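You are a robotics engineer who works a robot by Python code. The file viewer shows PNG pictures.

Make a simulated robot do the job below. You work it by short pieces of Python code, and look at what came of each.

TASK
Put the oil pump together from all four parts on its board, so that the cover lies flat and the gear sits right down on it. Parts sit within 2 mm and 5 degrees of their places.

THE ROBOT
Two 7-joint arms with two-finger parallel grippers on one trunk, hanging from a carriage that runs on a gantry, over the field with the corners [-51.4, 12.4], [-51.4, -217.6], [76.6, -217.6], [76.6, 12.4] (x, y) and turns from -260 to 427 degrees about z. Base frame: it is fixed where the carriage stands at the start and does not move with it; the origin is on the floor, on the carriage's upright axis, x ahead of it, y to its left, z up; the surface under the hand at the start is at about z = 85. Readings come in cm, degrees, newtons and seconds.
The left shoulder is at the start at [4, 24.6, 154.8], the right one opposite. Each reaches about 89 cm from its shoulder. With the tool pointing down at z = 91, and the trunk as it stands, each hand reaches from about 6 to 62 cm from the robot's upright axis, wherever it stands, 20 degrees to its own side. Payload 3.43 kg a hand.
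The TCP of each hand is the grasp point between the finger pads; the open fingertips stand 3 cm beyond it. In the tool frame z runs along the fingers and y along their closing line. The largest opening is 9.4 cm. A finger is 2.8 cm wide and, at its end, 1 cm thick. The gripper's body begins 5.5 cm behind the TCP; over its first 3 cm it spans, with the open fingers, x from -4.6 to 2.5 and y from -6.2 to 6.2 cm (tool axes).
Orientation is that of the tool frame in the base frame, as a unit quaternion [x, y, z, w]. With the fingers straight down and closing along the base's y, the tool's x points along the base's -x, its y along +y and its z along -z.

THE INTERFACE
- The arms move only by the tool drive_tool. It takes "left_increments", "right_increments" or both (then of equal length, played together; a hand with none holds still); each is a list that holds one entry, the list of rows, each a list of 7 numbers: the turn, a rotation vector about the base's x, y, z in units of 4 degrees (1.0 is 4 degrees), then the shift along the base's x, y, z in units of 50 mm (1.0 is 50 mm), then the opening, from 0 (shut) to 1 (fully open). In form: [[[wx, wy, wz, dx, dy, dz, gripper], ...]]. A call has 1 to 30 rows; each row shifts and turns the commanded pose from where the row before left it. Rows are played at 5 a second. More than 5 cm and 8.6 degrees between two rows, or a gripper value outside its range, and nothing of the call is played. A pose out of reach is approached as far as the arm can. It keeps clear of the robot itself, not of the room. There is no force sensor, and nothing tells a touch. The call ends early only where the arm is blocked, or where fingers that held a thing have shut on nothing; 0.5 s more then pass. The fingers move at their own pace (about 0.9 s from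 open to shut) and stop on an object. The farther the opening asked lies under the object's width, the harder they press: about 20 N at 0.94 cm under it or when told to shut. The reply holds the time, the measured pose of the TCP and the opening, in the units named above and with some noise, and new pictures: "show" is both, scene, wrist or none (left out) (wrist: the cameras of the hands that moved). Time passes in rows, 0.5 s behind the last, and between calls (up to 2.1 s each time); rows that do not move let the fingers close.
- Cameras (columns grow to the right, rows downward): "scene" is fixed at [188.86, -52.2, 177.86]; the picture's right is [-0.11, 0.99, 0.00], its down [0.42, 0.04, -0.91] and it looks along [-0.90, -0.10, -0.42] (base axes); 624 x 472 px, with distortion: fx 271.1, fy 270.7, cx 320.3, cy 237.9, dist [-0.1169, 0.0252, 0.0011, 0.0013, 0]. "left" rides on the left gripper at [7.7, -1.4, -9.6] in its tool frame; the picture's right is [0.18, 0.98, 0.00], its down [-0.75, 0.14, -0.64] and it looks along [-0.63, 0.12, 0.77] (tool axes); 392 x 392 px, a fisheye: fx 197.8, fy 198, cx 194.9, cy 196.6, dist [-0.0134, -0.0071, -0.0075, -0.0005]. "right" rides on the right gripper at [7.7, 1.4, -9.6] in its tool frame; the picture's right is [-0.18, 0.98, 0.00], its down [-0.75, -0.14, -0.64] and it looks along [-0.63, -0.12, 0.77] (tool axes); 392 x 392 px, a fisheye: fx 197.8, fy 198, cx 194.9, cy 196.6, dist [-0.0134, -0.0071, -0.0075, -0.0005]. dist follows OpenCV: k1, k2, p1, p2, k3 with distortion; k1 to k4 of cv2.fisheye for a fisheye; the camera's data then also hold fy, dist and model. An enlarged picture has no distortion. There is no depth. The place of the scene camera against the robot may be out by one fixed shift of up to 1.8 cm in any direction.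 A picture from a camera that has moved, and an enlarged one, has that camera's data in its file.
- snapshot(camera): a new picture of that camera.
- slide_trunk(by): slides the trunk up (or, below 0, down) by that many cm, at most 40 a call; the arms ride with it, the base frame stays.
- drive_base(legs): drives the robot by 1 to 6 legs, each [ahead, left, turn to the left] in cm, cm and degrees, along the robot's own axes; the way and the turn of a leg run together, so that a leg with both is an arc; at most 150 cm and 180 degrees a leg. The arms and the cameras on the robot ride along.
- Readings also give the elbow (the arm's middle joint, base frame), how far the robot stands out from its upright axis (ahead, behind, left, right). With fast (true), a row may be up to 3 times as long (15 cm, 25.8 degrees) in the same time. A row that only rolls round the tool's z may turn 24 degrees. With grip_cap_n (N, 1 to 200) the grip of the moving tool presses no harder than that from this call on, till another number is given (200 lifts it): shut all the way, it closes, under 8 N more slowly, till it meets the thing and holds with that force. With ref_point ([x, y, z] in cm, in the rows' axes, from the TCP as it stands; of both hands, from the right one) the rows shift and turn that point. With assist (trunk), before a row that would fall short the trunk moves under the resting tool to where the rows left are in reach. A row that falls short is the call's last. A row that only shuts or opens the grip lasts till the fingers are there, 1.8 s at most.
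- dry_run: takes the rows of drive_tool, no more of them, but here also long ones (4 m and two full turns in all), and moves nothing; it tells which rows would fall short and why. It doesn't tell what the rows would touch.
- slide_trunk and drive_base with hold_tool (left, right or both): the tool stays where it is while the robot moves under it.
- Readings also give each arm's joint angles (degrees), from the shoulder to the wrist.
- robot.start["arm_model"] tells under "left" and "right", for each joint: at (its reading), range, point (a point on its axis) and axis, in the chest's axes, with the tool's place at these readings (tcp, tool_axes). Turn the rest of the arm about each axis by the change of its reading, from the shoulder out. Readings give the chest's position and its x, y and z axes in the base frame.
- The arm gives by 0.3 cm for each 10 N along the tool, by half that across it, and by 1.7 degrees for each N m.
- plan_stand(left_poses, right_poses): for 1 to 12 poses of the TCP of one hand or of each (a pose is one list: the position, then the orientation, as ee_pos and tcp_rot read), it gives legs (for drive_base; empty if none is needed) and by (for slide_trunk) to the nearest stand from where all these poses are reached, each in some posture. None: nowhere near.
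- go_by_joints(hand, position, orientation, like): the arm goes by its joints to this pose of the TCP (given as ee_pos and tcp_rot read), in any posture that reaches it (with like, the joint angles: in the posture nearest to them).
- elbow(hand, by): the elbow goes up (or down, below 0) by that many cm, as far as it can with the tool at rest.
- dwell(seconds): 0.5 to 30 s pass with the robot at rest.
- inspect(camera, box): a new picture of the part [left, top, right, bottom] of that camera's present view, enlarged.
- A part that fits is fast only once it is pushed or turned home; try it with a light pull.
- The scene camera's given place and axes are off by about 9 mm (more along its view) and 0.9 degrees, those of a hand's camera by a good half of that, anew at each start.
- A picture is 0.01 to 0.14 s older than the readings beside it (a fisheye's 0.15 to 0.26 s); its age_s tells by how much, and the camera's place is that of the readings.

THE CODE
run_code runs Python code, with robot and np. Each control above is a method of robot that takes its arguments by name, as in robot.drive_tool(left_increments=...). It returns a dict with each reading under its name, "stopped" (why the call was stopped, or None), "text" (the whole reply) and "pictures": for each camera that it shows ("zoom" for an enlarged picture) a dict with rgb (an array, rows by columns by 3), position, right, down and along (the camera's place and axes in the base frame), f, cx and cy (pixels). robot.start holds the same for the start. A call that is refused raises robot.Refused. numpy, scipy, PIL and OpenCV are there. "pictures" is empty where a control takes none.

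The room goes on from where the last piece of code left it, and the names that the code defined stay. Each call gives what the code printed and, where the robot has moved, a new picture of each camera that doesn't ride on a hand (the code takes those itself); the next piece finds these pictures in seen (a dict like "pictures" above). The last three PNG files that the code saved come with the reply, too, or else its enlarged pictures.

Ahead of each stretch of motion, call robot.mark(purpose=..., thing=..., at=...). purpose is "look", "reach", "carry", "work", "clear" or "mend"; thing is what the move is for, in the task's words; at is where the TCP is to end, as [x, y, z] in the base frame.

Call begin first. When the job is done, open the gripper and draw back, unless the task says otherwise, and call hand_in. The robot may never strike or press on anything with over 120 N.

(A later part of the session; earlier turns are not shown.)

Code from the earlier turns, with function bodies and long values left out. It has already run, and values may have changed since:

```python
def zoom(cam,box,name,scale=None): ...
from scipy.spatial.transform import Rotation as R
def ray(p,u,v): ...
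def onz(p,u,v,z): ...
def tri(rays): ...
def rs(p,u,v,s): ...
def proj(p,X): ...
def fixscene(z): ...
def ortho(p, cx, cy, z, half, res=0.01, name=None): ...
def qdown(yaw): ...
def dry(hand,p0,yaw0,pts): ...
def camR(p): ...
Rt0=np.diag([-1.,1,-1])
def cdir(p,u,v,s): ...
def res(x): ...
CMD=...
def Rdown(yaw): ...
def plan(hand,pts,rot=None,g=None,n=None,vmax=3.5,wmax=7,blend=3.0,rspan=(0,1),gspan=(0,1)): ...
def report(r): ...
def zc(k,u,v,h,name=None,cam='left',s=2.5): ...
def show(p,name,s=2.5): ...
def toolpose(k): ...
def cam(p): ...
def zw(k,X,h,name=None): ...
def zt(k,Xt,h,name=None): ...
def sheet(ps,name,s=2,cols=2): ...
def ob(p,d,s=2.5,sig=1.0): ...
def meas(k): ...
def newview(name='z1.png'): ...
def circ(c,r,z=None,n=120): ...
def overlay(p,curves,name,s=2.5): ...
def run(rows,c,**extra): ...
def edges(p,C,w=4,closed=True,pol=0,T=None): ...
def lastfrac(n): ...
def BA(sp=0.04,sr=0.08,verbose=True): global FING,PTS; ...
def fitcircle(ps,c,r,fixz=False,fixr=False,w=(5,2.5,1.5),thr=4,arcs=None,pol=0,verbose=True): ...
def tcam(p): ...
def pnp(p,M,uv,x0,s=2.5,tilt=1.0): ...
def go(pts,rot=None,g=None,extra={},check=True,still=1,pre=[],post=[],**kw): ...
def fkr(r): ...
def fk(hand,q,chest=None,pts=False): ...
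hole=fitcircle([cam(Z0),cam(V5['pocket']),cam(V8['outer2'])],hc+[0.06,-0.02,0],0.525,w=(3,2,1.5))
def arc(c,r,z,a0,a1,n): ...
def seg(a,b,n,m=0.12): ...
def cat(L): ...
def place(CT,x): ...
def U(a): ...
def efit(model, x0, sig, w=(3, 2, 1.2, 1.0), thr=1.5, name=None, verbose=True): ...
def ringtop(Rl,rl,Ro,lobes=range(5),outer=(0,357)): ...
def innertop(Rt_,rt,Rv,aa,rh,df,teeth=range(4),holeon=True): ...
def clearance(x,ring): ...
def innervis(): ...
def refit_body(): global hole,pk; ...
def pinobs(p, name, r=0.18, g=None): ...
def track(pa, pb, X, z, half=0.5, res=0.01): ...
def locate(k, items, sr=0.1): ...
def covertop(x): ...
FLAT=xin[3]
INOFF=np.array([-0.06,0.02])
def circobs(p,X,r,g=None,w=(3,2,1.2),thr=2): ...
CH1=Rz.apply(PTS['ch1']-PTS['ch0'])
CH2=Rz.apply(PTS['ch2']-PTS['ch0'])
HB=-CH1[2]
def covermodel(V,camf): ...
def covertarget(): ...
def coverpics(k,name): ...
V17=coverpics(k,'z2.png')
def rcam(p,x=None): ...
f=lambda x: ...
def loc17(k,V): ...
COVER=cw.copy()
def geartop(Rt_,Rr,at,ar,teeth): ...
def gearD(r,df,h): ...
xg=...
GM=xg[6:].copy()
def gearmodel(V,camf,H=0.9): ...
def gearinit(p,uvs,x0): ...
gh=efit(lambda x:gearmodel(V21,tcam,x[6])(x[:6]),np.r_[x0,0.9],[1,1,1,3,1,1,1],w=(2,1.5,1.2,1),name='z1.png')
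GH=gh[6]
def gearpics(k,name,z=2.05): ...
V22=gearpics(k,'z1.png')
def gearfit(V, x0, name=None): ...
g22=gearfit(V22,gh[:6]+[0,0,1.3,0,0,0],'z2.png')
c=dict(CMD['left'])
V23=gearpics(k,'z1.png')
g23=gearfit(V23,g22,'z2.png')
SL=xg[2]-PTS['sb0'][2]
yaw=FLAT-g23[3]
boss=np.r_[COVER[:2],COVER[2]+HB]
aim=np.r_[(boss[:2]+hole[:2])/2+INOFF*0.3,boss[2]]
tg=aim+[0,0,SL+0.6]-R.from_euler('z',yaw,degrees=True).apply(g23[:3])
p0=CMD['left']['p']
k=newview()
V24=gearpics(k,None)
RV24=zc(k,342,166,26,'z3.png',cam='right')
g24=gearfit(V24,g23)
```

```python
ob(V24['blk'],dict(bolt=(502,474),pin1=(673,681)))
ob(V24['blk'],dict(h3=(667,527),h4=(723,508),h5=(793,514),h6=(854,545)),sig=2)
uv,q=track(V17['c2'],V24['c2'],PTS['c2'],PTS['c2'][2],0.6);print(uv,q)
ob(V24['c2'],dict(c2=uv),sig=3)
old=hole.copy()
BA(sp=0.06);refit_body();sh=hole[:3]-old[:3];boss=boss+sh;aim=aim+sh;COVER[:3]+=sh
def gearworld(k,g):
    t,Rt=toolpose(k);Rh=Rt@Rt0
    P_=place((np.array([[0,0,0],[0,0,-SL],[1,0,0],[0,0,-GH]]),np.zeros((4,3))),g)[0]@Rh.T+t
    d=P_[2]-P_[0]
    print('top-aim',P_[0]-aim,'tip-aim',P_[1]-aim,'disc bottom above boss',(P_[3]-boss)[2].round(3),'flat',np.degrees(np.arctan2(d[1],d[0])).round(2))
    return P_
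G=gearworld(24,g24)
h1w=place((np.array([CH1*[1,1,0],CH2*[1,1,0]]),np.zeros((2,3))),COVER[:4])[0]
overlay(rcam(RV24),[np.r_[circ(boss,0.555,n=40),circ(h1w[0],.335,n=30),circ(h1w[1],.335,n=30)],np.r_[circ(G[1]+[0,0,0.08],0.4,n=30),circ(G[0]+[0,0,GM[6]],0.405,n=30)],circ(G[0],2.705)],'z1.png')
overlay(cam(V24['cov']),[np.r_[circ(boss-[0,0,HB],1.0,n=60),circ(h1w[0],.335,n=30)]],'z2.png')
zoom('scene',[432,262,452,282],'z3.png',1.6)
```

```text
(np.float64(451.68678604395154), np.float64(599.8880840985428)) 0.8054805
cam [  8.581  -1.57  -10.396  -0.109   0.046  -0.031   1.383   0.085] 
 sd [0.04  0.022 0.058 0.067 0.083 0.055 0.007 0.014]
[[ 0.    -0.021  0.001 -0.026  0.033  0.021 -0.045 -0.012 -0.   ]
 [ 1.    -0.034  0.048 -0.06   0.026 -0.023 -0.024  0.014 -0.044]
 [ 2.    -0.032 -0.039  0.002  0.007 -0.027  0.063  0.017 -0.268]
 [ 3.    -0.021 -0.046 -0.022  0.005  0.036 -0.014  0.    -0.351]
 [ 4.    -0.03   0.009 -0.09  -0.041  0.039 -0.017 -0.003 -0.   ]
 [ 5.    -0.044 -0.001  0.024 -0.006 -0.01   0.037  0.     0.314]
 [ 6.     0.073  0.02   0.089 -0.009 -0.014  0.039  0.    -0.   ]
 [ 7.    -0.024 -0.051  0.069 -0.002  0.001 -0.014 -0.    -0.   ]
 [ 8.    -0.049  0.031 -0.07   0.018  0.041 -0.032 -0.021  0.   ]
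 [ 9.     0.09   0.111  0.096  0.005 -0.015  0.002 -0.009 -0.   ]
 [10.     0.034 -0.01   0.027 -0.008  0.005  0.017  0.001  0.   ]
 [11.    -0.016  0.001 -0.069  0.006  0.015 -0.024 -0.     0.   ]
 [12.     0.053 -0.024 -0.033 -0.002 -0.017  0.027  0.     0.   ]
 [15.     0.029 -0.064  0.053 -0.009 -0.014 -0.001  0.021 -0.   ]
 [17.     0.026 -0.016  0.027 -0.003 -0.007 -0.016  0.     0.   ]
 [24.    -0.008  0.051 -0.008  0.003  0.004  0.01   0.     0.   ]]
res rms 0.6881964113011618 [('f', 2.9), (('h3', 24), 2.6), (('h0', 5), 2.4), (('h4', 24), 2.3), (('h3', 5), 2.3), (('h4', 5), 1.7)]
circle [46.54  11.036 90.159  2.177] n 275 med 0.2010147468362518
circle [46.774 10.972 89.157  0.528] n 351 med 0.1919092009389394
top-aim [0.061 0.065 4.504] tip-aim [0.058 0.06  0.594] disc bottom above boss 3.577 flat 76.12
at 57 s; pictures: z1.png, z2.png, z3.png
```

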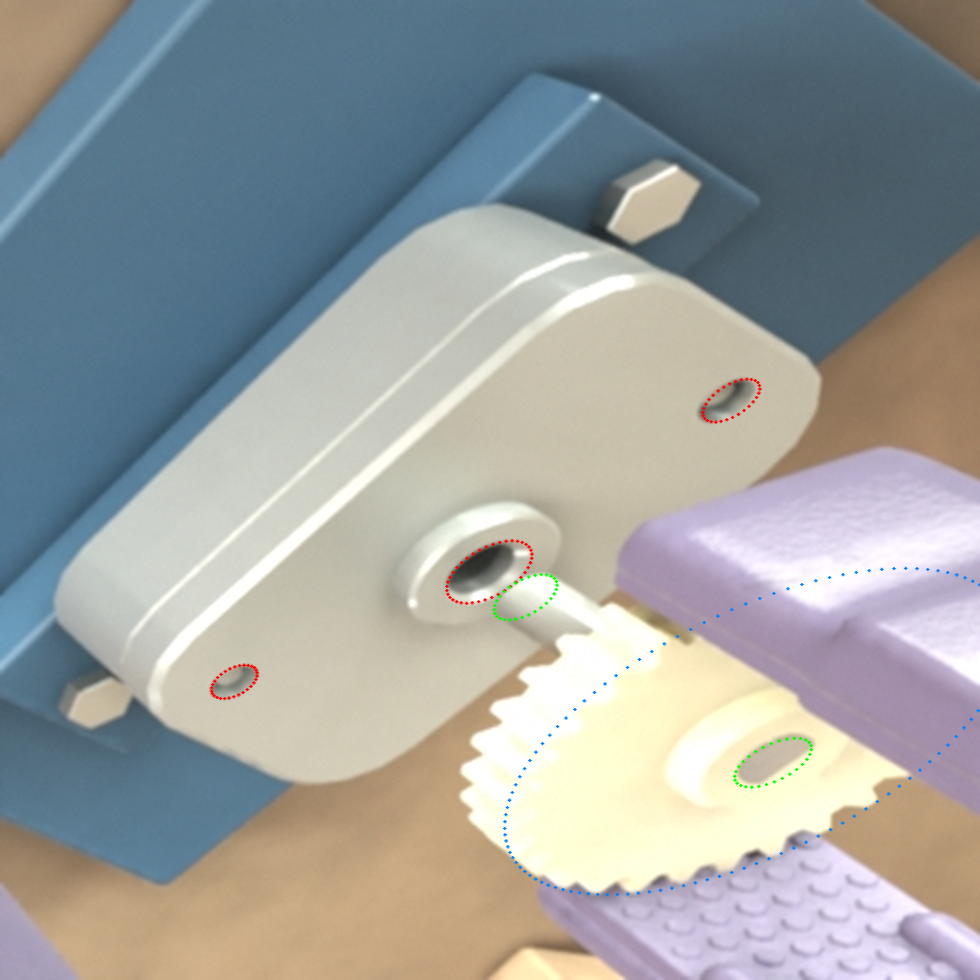

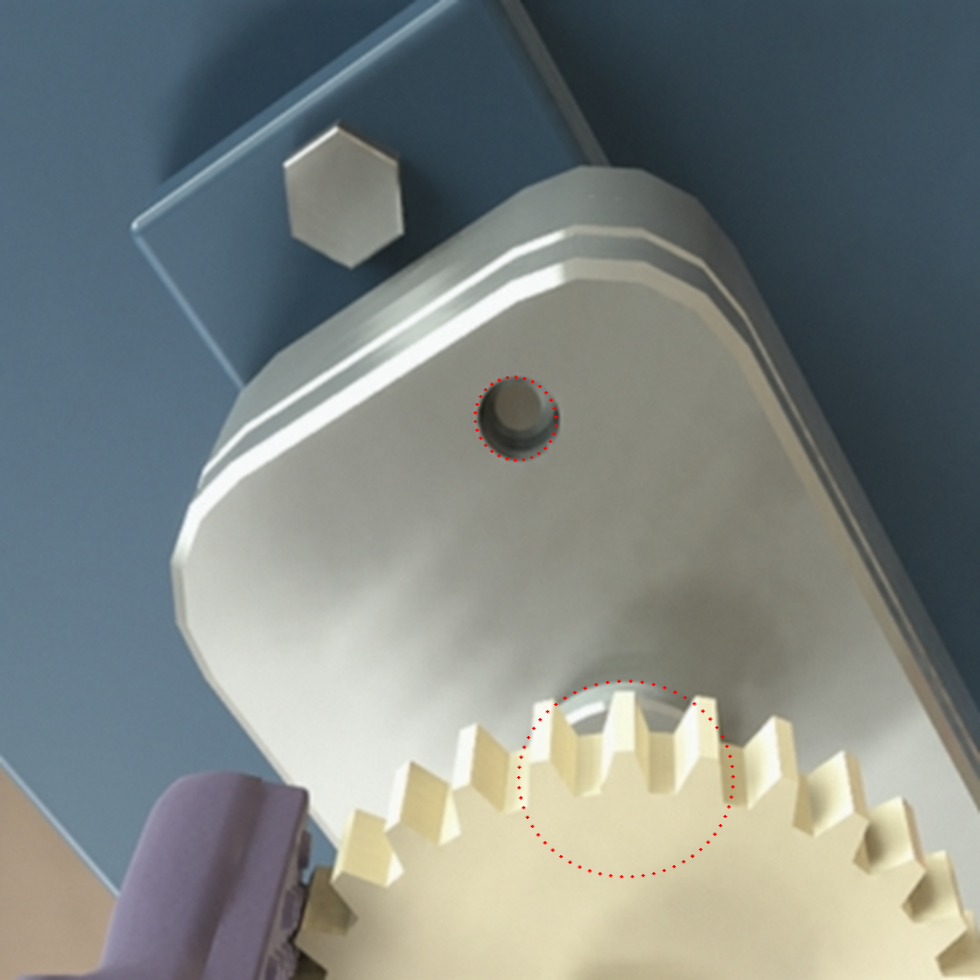

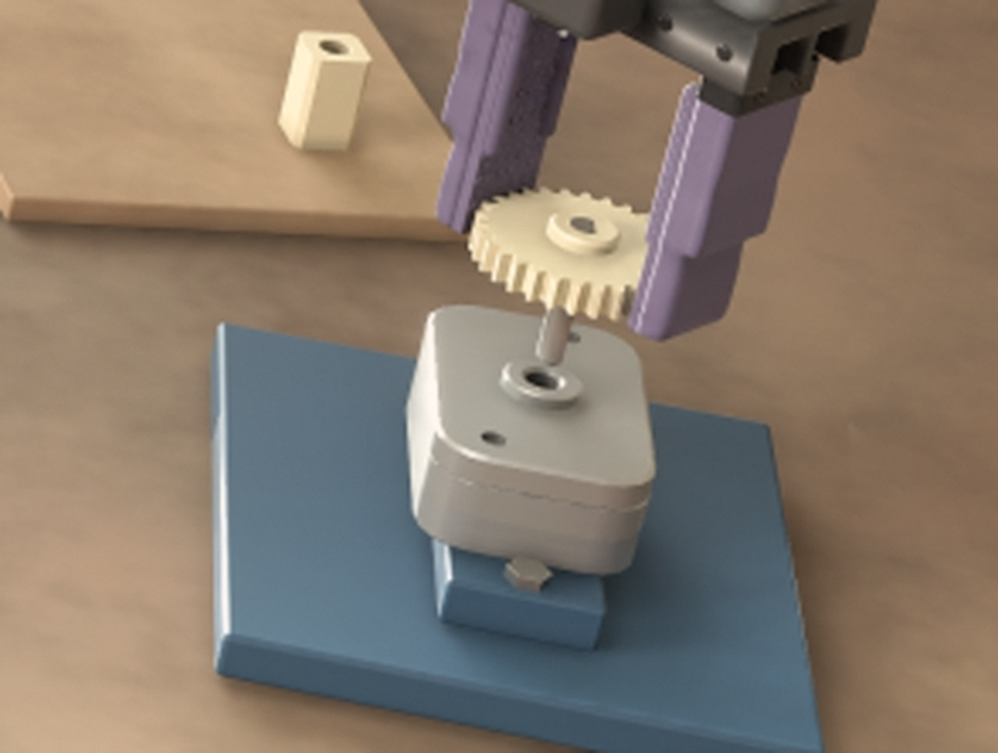

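```python
def gearcheck():
    k=newview(None)
    V=gearpics(k,None)
    V['blk']=zw(k,[42.5,12,89],40,'z1.png');V['c2']=zw(k,PTS['c2'],22)
    V['R']=zc(k,342,166,26,'z2.png',cam='right')
    zoom('scene',[432,262,452,282],'z3.png',1.6)
    g=gearfit(V,g24)
    locate(k,[('bolt',V24['blk'],V['blk'],0.7),('pin1',V24['blk'],V['blk'],0.25),('h4',V24['blk'],V['blk'],0.16),('h5',V24['blk'],V['blk'],0.16),('c2',V24['c2'],V['c2'],0.6),('blk1',V24['blk'],V['blk'],0.4),('blk2',V24['blk'],V['blk'],0.4)])
    gearworld(k,g);return V,g
p0=CMD['left']['p']
r=go([p0+[-0.05,-0.05,-0.35],p0+[-0.05,-0.05,-1.6]],yaw-0.15,n=7,still=2,blend=0.15)
V25,g25=gearcheck()
```

```text
# 25 t 59.2 stopped None 
 cmd [46.673 11.001 96.406] ee [46.65, 11.06, 96.3] fk [46.592 11.029 96.351] rot err [-0.098 -0.088  0.268] w 5.13 q [9.7, -2.9, -17.2, 74.3, -1.9, -84.3, -36.6]
fit [  0.084  -0.007  -2.017 131.952  -0.114   0.064] 
  sd [0.003 0.001 0.005 0.02  0.056 0.043] n 258 / 282 med 0.099
bolt [497.3 479.1] 0.99; pin1 [658.9 676.9] 0.8; h4 [717.  544.2] 0.79; h5 [778.2 515.2] 0.79; c2 [443.1 579.1] 0.99; blk1 [297.2 505.6] 0.99; blk2 [627.  270.4] 0.99; 
pose [46.819 11.07  96.311] [ 0.227  0.041 -0.041 -0.091  1.175 -0.026] rms 9.51
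top-aim [0.061 0.027 2.814] tip-aim [-0.022  0.014 -1.095] disc bottom above boss 1.887 flat 76.01
at 59 s; pictures: scene, z1.png, z2.png, z3.png
```

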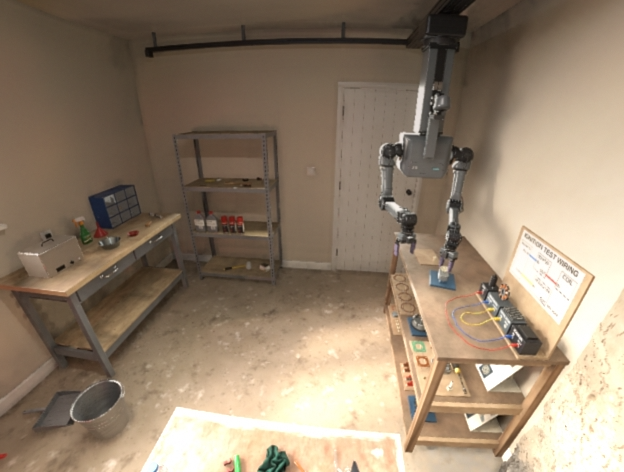

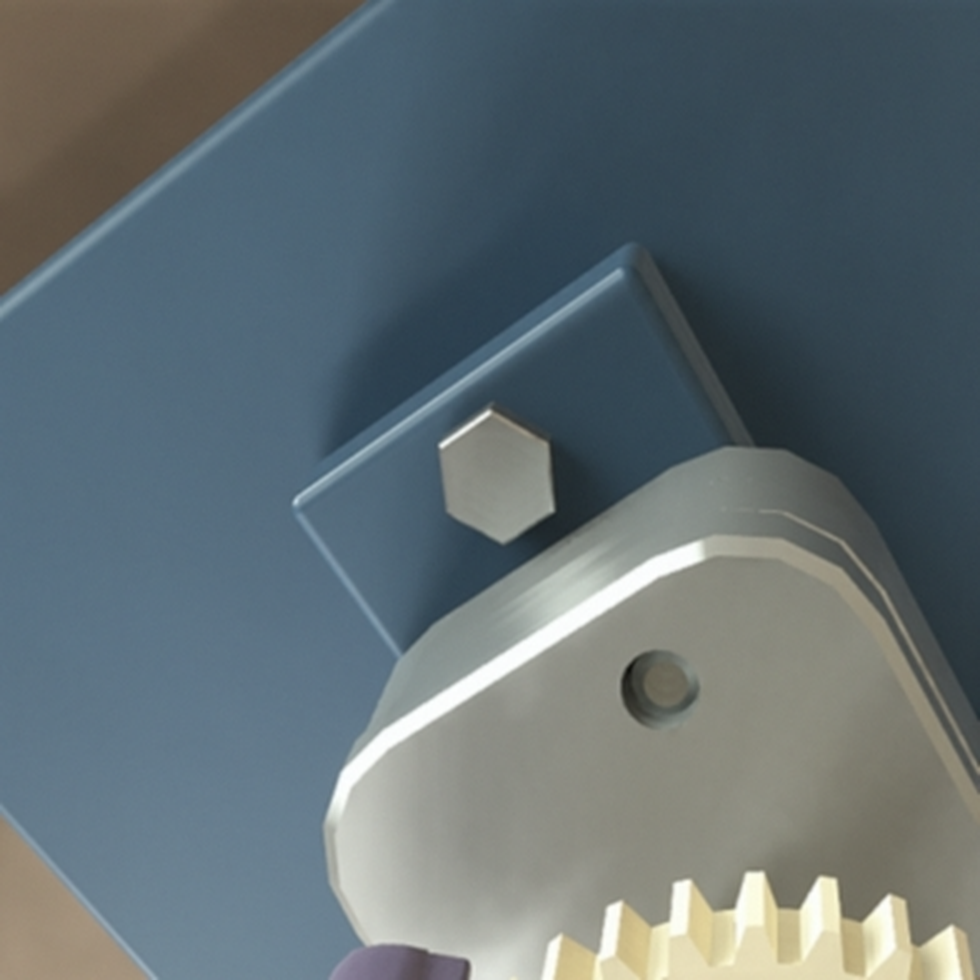

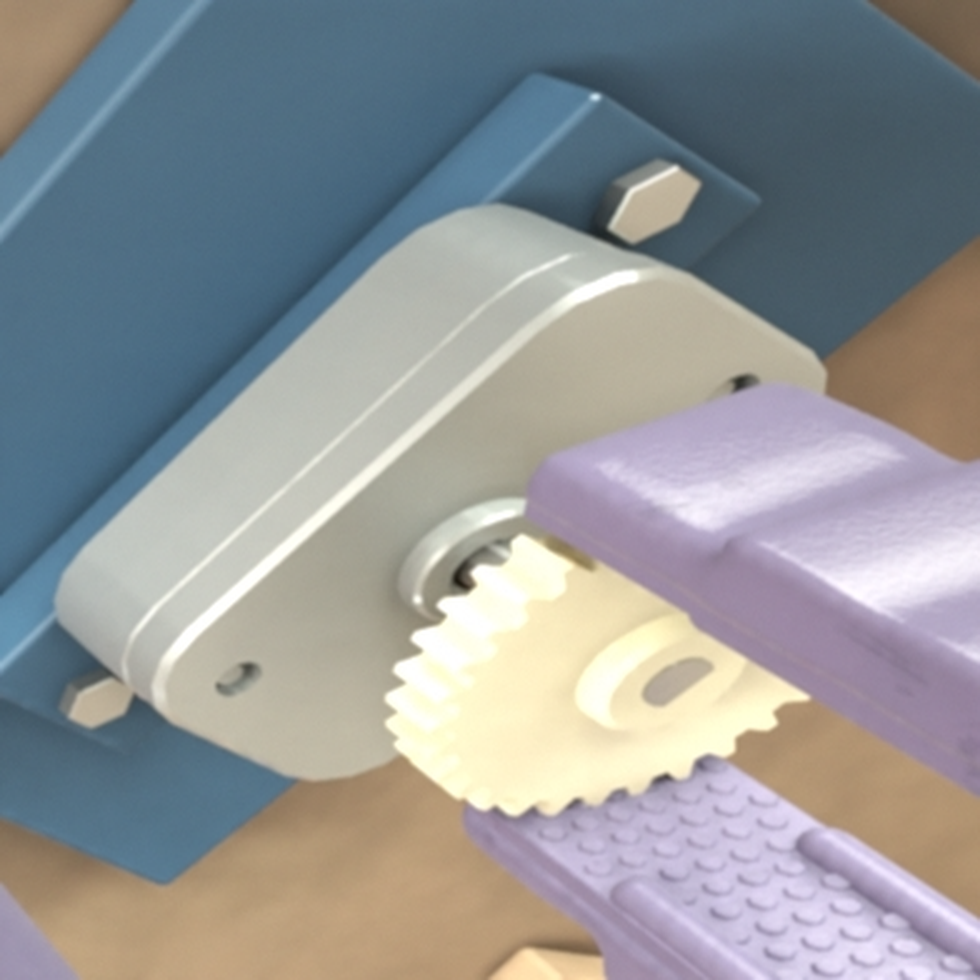

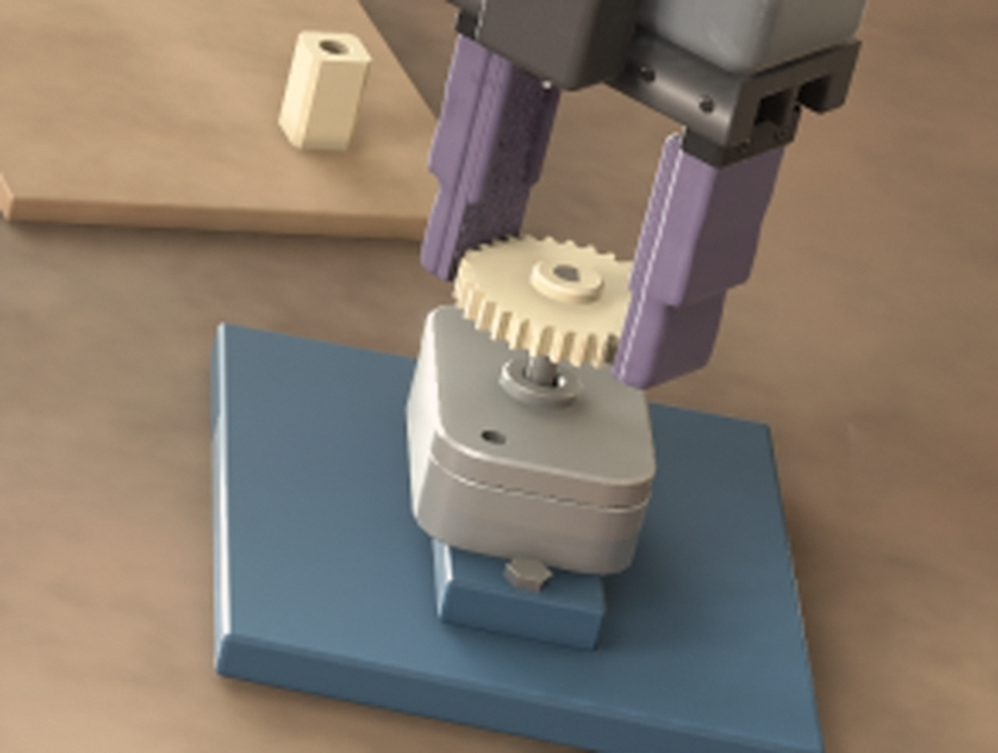

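```python
def loc24(k,V): locate(k,[('bolt',V24['blk'],V['blk'],0.7),('c2',V24['c2'],V['c2'],0.6),('blk1',V24['blk'],V['blk'],0.4),('blk2',V24['blk'],V['blk'],0.4)],sr=0.05)
loc24(25,V25);G=gearworld(25,g25)
overlay(rcam(V25['R']),[np.r_[circ(boss,0.555,n=40),circ(h1w[1],.335,n=30)],circ(G[0]+[0,0,GM[6]],0.405,n=30),circ(G[0],2.705)],'z1.png')
```

```text
bolt [497.  479.2] 0.99; c2 [443.3 578.8] 0.99; blk1 [297.  505.6] 0.99; blk2 [627.4 270.3] 0.99; 
pose [46.644 11.062 96.394] [0.052 0.033 0.043 0.004 0.01  0.115] rms 0.67
top-aim [-0.073  0.023  2.898] tip-aim [-0.076  0.016 -1.012] disc bottom above boss 1.971 flat 76.14
at 59 s; pictures: z1.png
```

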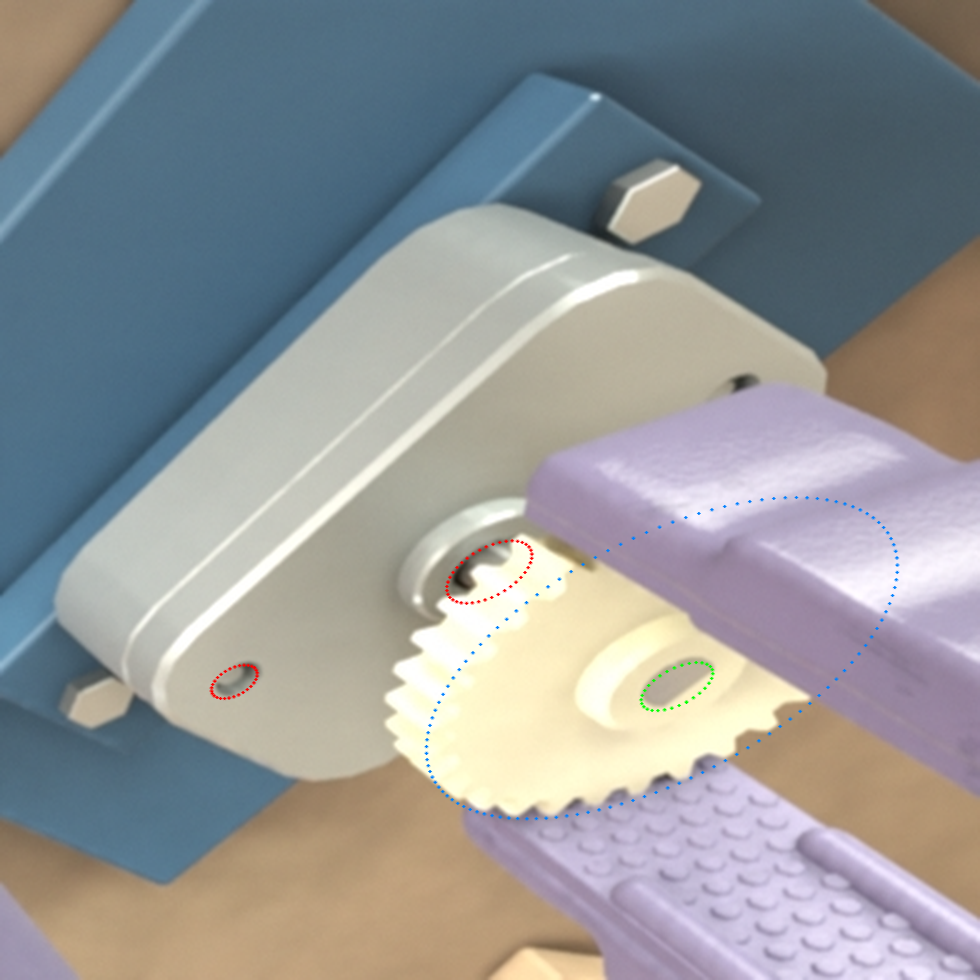

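```python
def gearcheck():
    k=newview(None)
    V=gearpics(k,None)
    V['blk']=zw(k,[42.5,12,89],44,'z1.png');V['c2']=zw(k,PTS['c2'],22)
    V['R']=zc(k,342,166,26,'z2.png',cam='right')
    zoom('scene',[432,262,452,282],'z3.png',1.6)
    g=gearfit(V,g24)
    loc24(k,V)
    gearworld(k,g);return V,g
p0=CMD['left']['p']
r=go([p0+[0.04,-0.01,-0.2],p0+[0.05,-0.015,-1.05]],None,n=6,still=2,blend=0.1)
V26,g26=gearcheck()
```

```text
# 26 t 60.9 stopped None 
 cmd [46.723 10.986 95.356] ee [46.61, 10.91, 95.47] fk [46.703 10.964 95.443] rot err [-0.113 -0.193  0.359] w 5.13 q [10.2, -3.0, -17.3, 72.2, -1.9, -82.6, -36.4]
fit [  0.082  -0.007  -2.014 131.959  -0.101   0.071] 
  sd [0.003 0.001 0.005 0.02  0.057 0.044] n 258 / 282 med 0.099
bolt [512.6 494.5] 0.99; c2 [446.9 589.3] 0.99; blk1 [323.1 518.9] 0.98; blk2 [635.7 296.7] 0.98; 
pose [46.663 11.002 95.412] [-0.041  0.038 -0.031  0.001  0.01   0.047] rms 0.43
top-aim [-0.052 -0.037  1.919] tip-aim [-0.048 -0.044 -1.991] disc bottom above boss 0.992 flat 76.17
at 61 s; pictures: scene, z1.png, z2.png, z3.png
```

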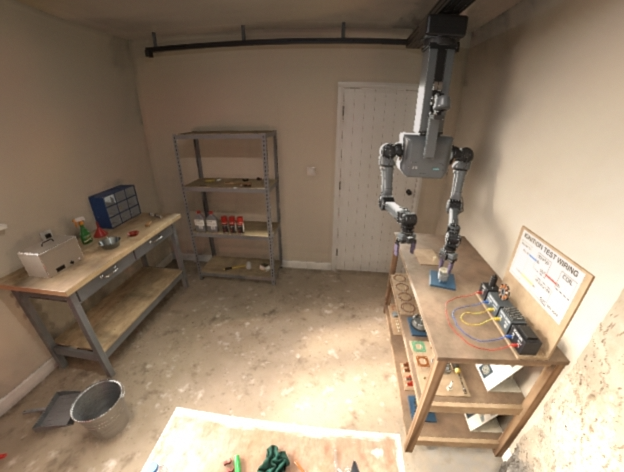

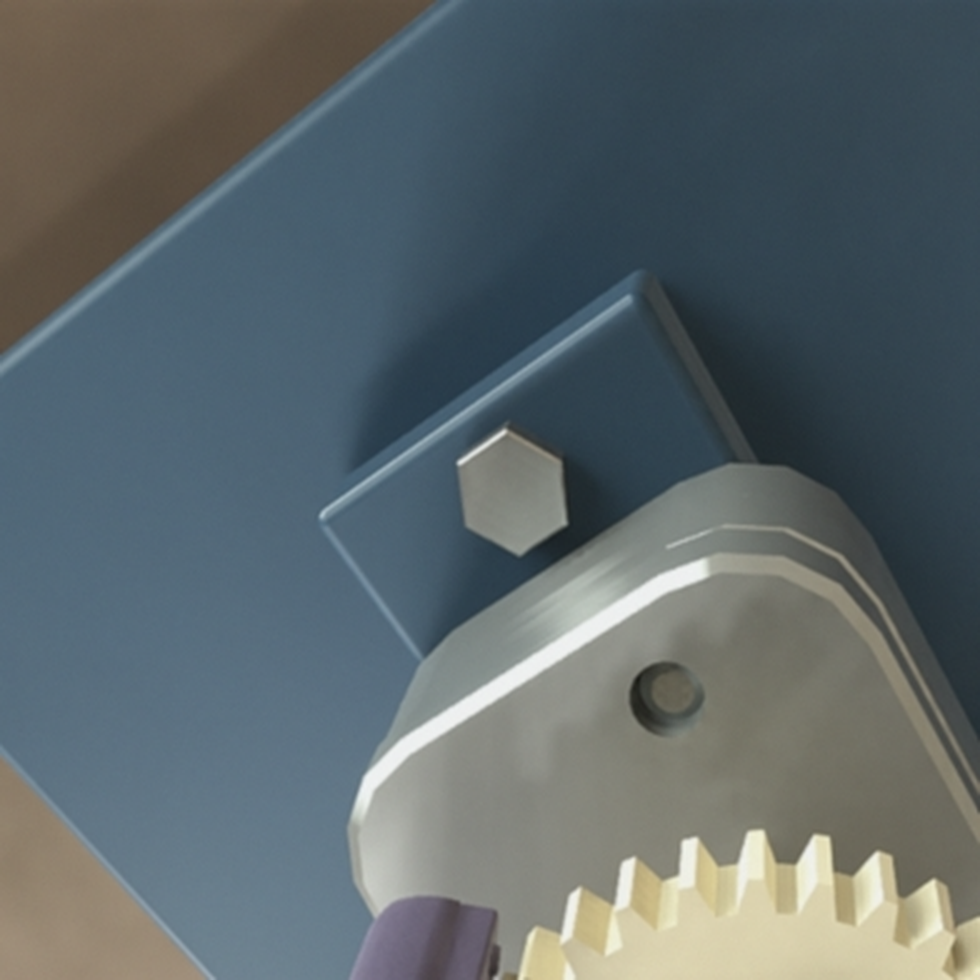

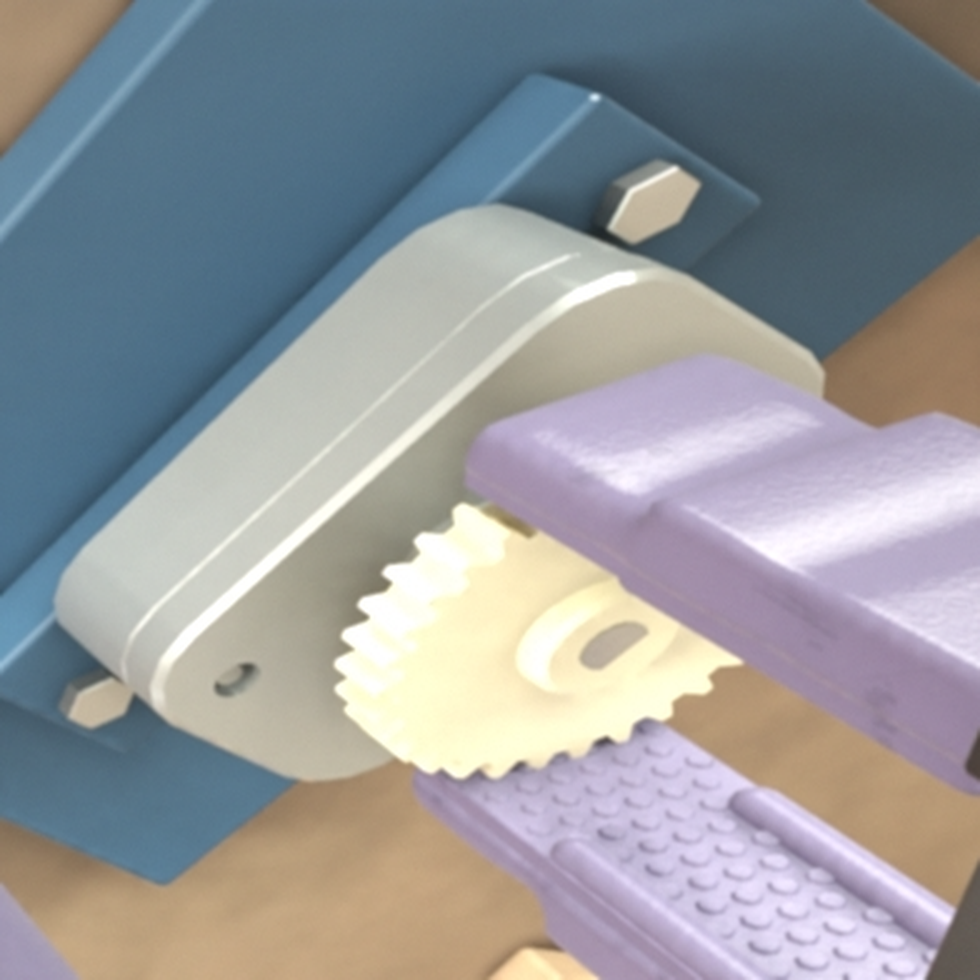

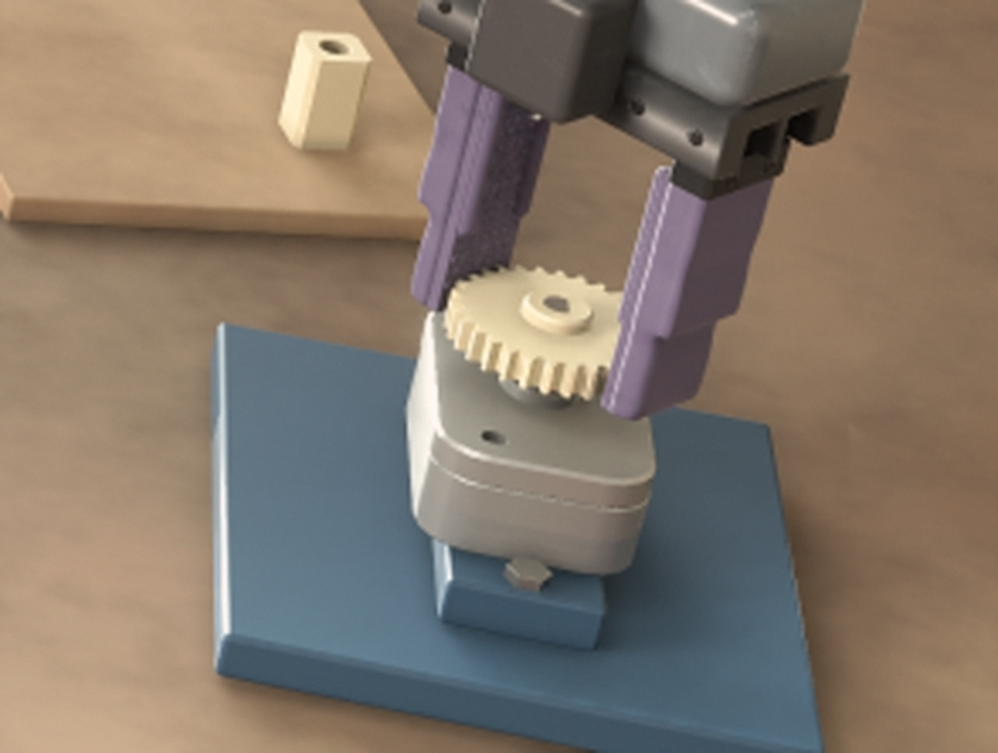

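```python
p0=CMD['left']['p']
robot.mark(purpose='work',thing='gear pressed right down on the cover',at=[float(x) for x in p0+[0.05,0.03,-1.0]])
r=go([p0+[0.045,0.03,-0.2],p0+[0.05,0.03,-1.3]],None,n=7,still=2,blend=0.1)
V27,g27=gearcheck()
```

```text
# 27 t 62.8 stopped None 
 cmd [46.773 11.016 94.056] ee [46.76, 11.23, 94.34] fk [46.781 11.069 94.383] rot err [-0.09  -0.097  0.352] w 5.13 q [10.8, -3.1, -17.2, 69.7, -2.0, -80.8, -36.4]
fit [  0.084  -0.009  -2.018 131.944  -0.128   0.101] 
  sd [0.003 0.001 0.005 0.02  0.059 0.043] n 256 / 282 med 0.099
bolt [511.6 483.8] 0.99; c2 [451.5 590.2] 0.99; blk1 [311.3 508.7] 0.98; blk2 [642.  274.1] 0.98; 
pose [46.779 11.125 94.394] [-0.001  0.057  0.01   0.003  0.011  0.053] rms 0.43
top-aim [0.062 0.085 0.897] tip-aim [ 0.056  0.08  -3.013] disc bottom above boss -0.03 flat 76.15
at 63 s; pictures: scene, z1.png, z2.png, z3.png
```

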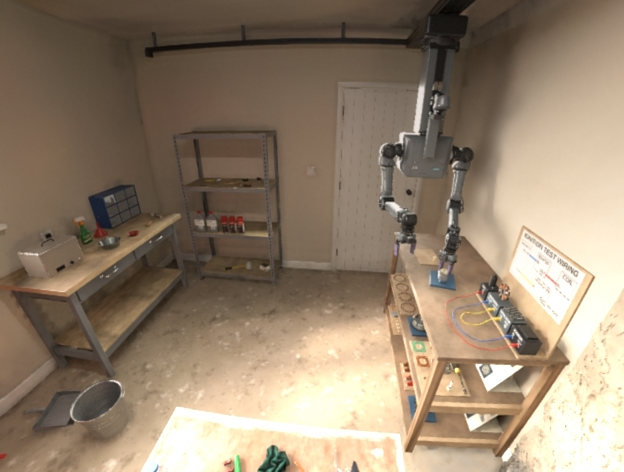

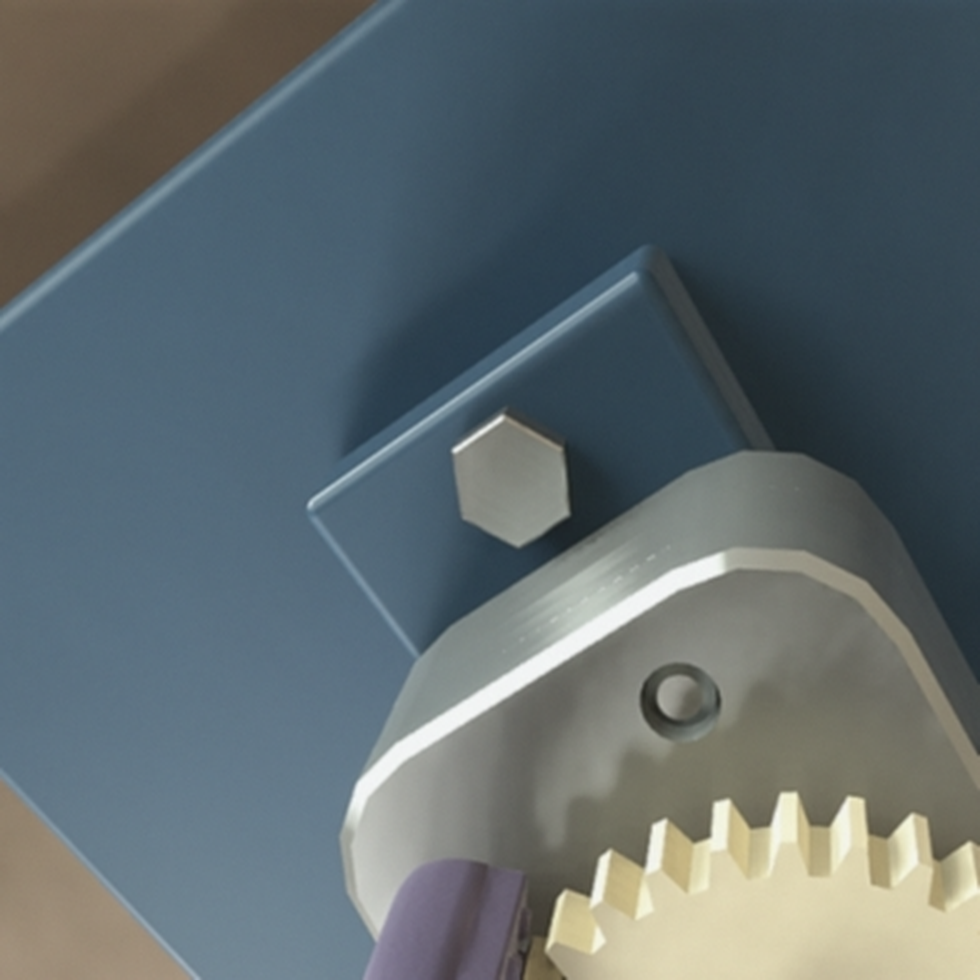

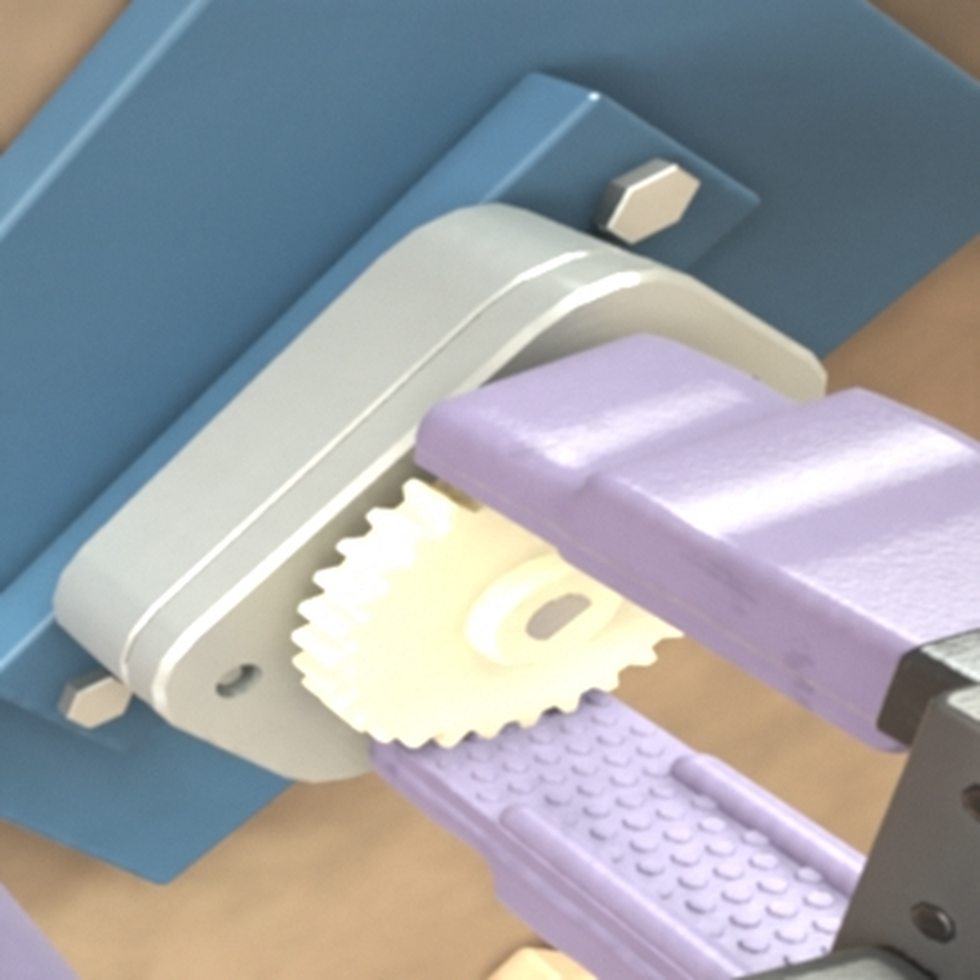

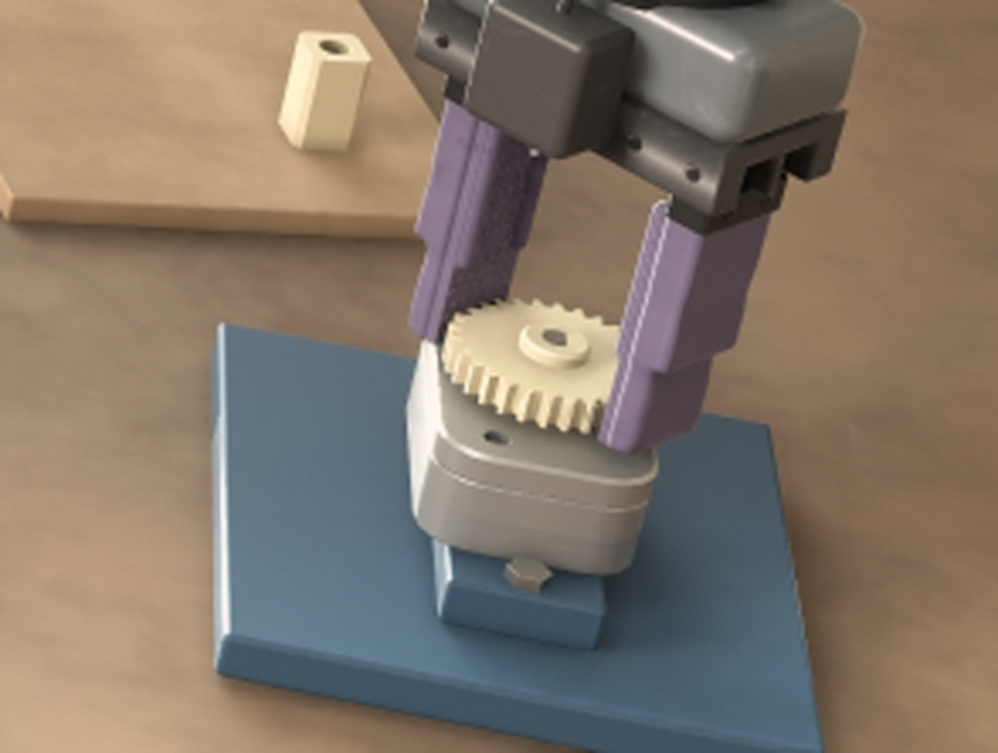

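```python
p0=CMD['left']['p']
end=p0+[-0.02,-0.04,11]
robot.mark(purpose='clear',thing='gear of the assembled oil pump',at=[float(x) for x in end])
r=go([p0+[-0.02,-0.04,0.28]],n=1,still=0,post=[[0,0,0,0,0,0,0.85]])
r=go([end],None,1.0,n=7,still=1,gspan=(0,0.5))
k=newview(None)
VF={'wide':zw(k,boss+[0,0,0.9],36,'z1.png'),'hub':zw(k,boss+[0,0,0.9],30),'blk':zw(k,[42.5,12,89],32),'c2':zw(k,PTS['c2'],22)}
VF['R']=zc(k,342,166,26,'z2.png',cam='right')
zoom('scene',[400,236,480,300],'z3.png',1.6)
loc24(k,VF)
c=cam(VF['hub'])
x=efit(lambda y:[(c,place(gearD(*GM[4:7]),y))],np.r_[boss+[0.02,0.05,0.9],76.15,0,0],[1,1,1e-3,1e-2,1e-2,1e-2],w=(6,4,3,1.5),thr=4,verbose=False)
xf=efit(gearmodel(VF,cam,GH),x,[1,1,1,3,2,2],w=(2,1.5,1.2,1))
print('gear off shaft hole',xf[:2]-hole[:2],'disc bottom above boss',xf[2]-0.9-boss[2],'tilt',xf[4:6])
```

```text
# 28 t 63.9 stopped None 
 cmd [46.753 10.976 94.336] ee [46.61, 10.94, 94.26] fk [46.666 10.948 94.298] rot err [-0.135 -0.086 -0.144] w 7.94 q [10.7, -3.1, -17.3, 69.7, -2.2, -80.7, -36.6]
# 29 t 65.7 stopped None 
 cmd [ 46.753  10.976 105.056] ee [46.78, 10.87, 105.17] fk [ 46.721  10.893 105.083] rot err [-0.079 -0.133 -0.162] w 9.27 q [8.9, -3.2, -16.6, 89.0, -3.2, -98.3, -36.3]
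bolt [490.1 502.4] 0.98; c2 [467.7 578.3] 0.97; blk1 [319.3 531.6] 0.97; blk2 [597.3 323.9] 0.97; 
pose [ 46.718  10.979 104.904] [-0.003  0.086 -0.179 -0.003  0.002  0.036] rms 0.94
fit [46.801 10.983 92.457 75.658 -0.159  0.208] 
  sd [0.002 0.002 0.009 0.026 0.09  0.092] n 237 / 282 med 0.104
gear off shaft hole [0.028 0.011] disc bottom above boss 0.07804975815649584 tilt [-0.159  0.208]
at 66 s; pictures: scene, z1.png, z2.png, z3.png
```

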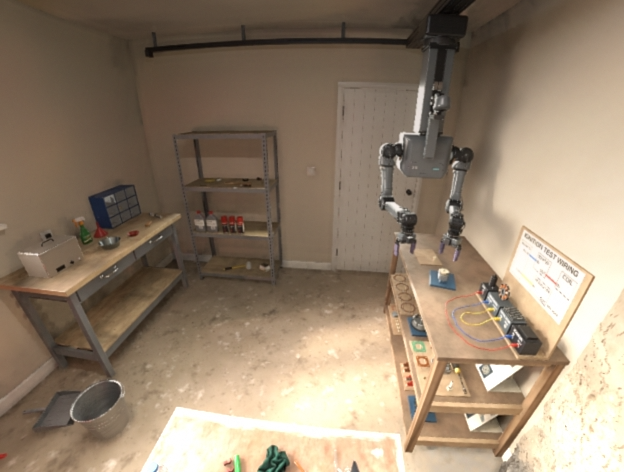

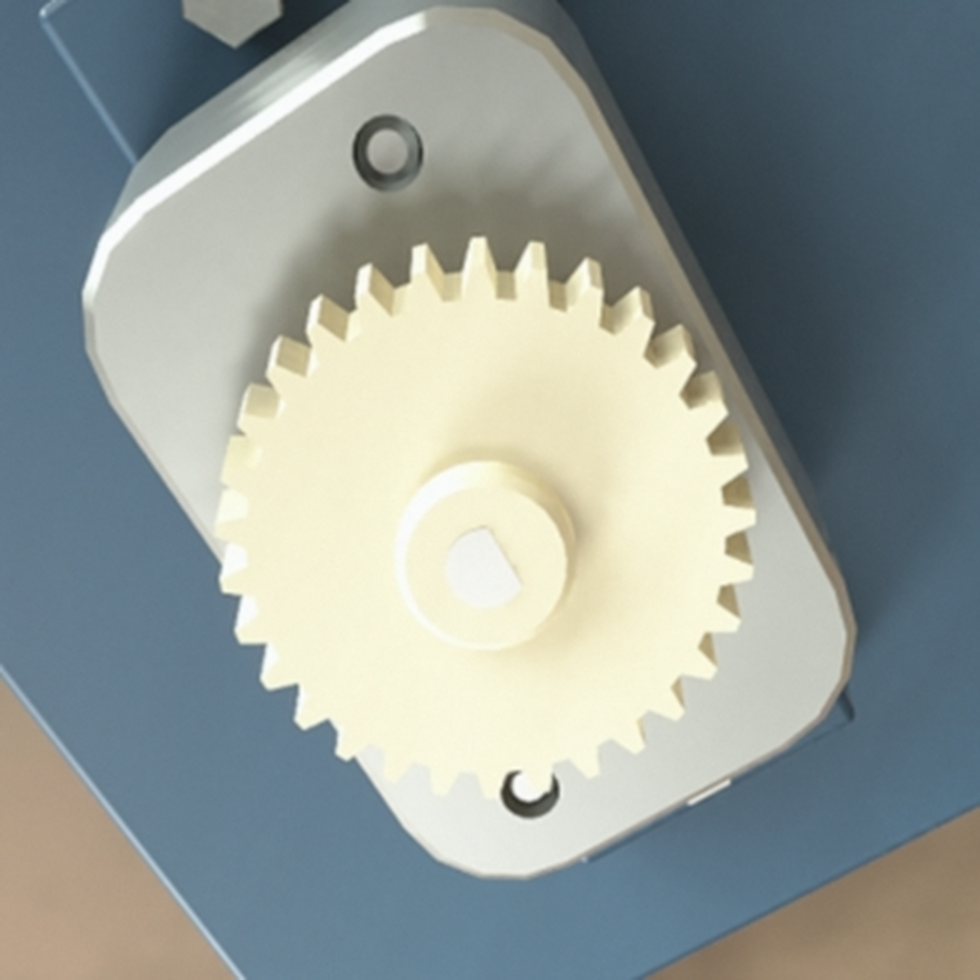

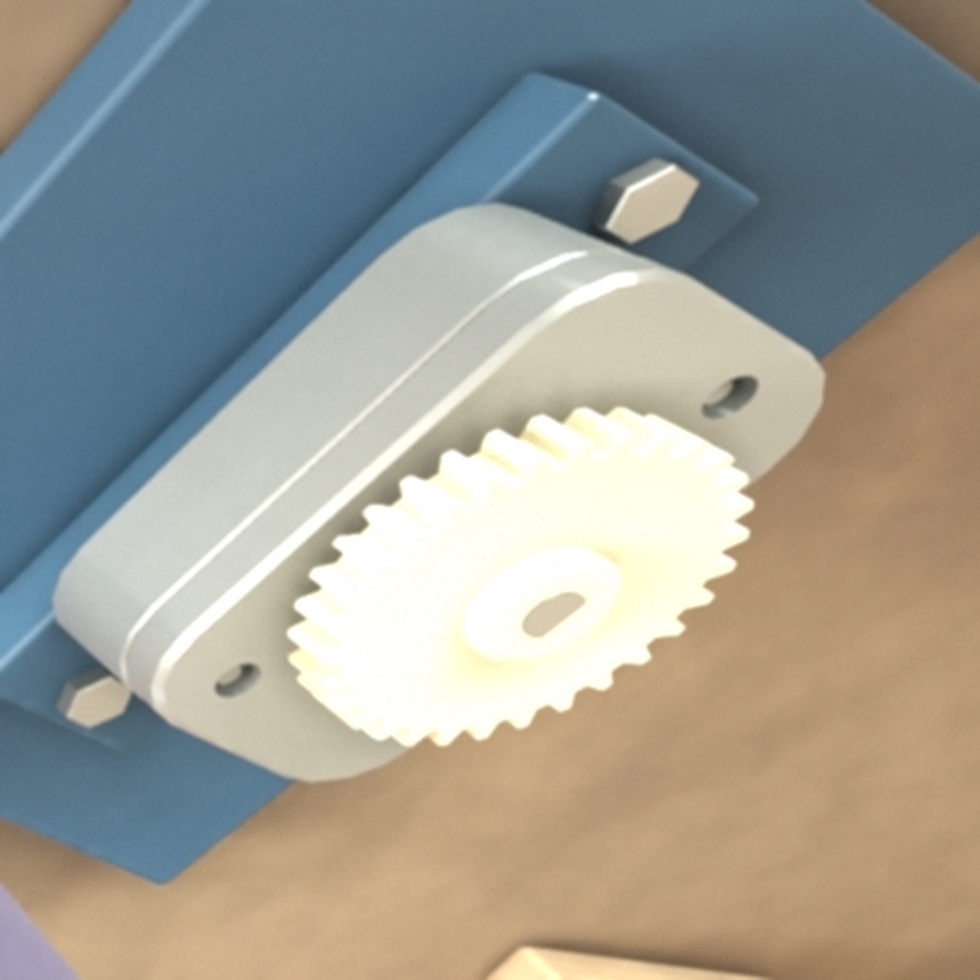

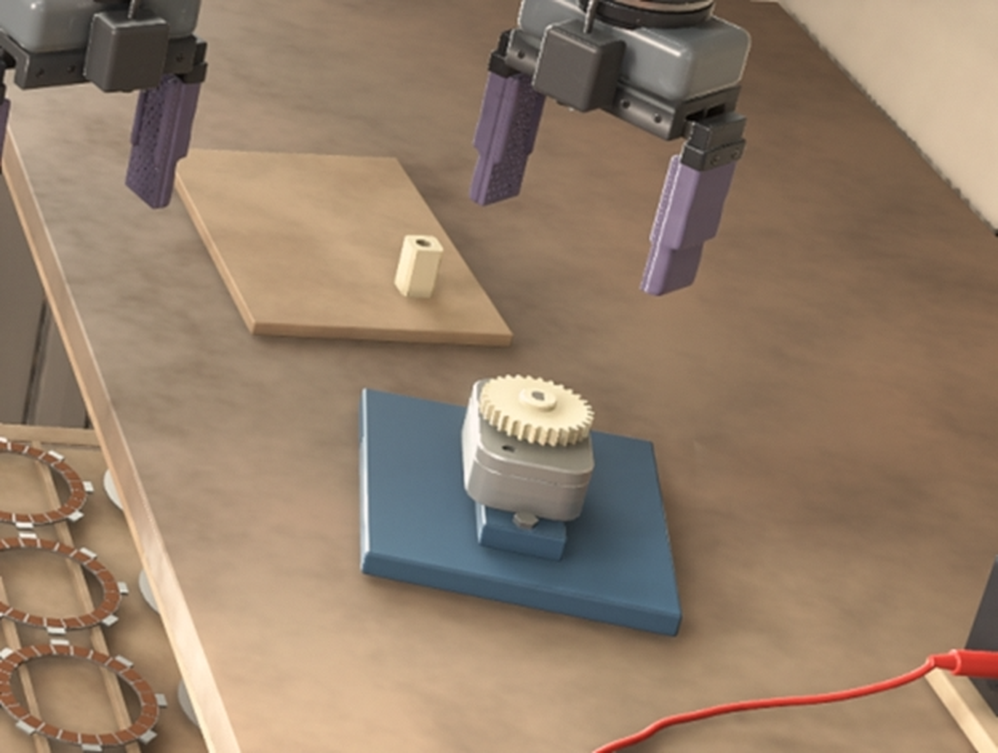

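Request:
hand_in()

```text
Handed in.
```

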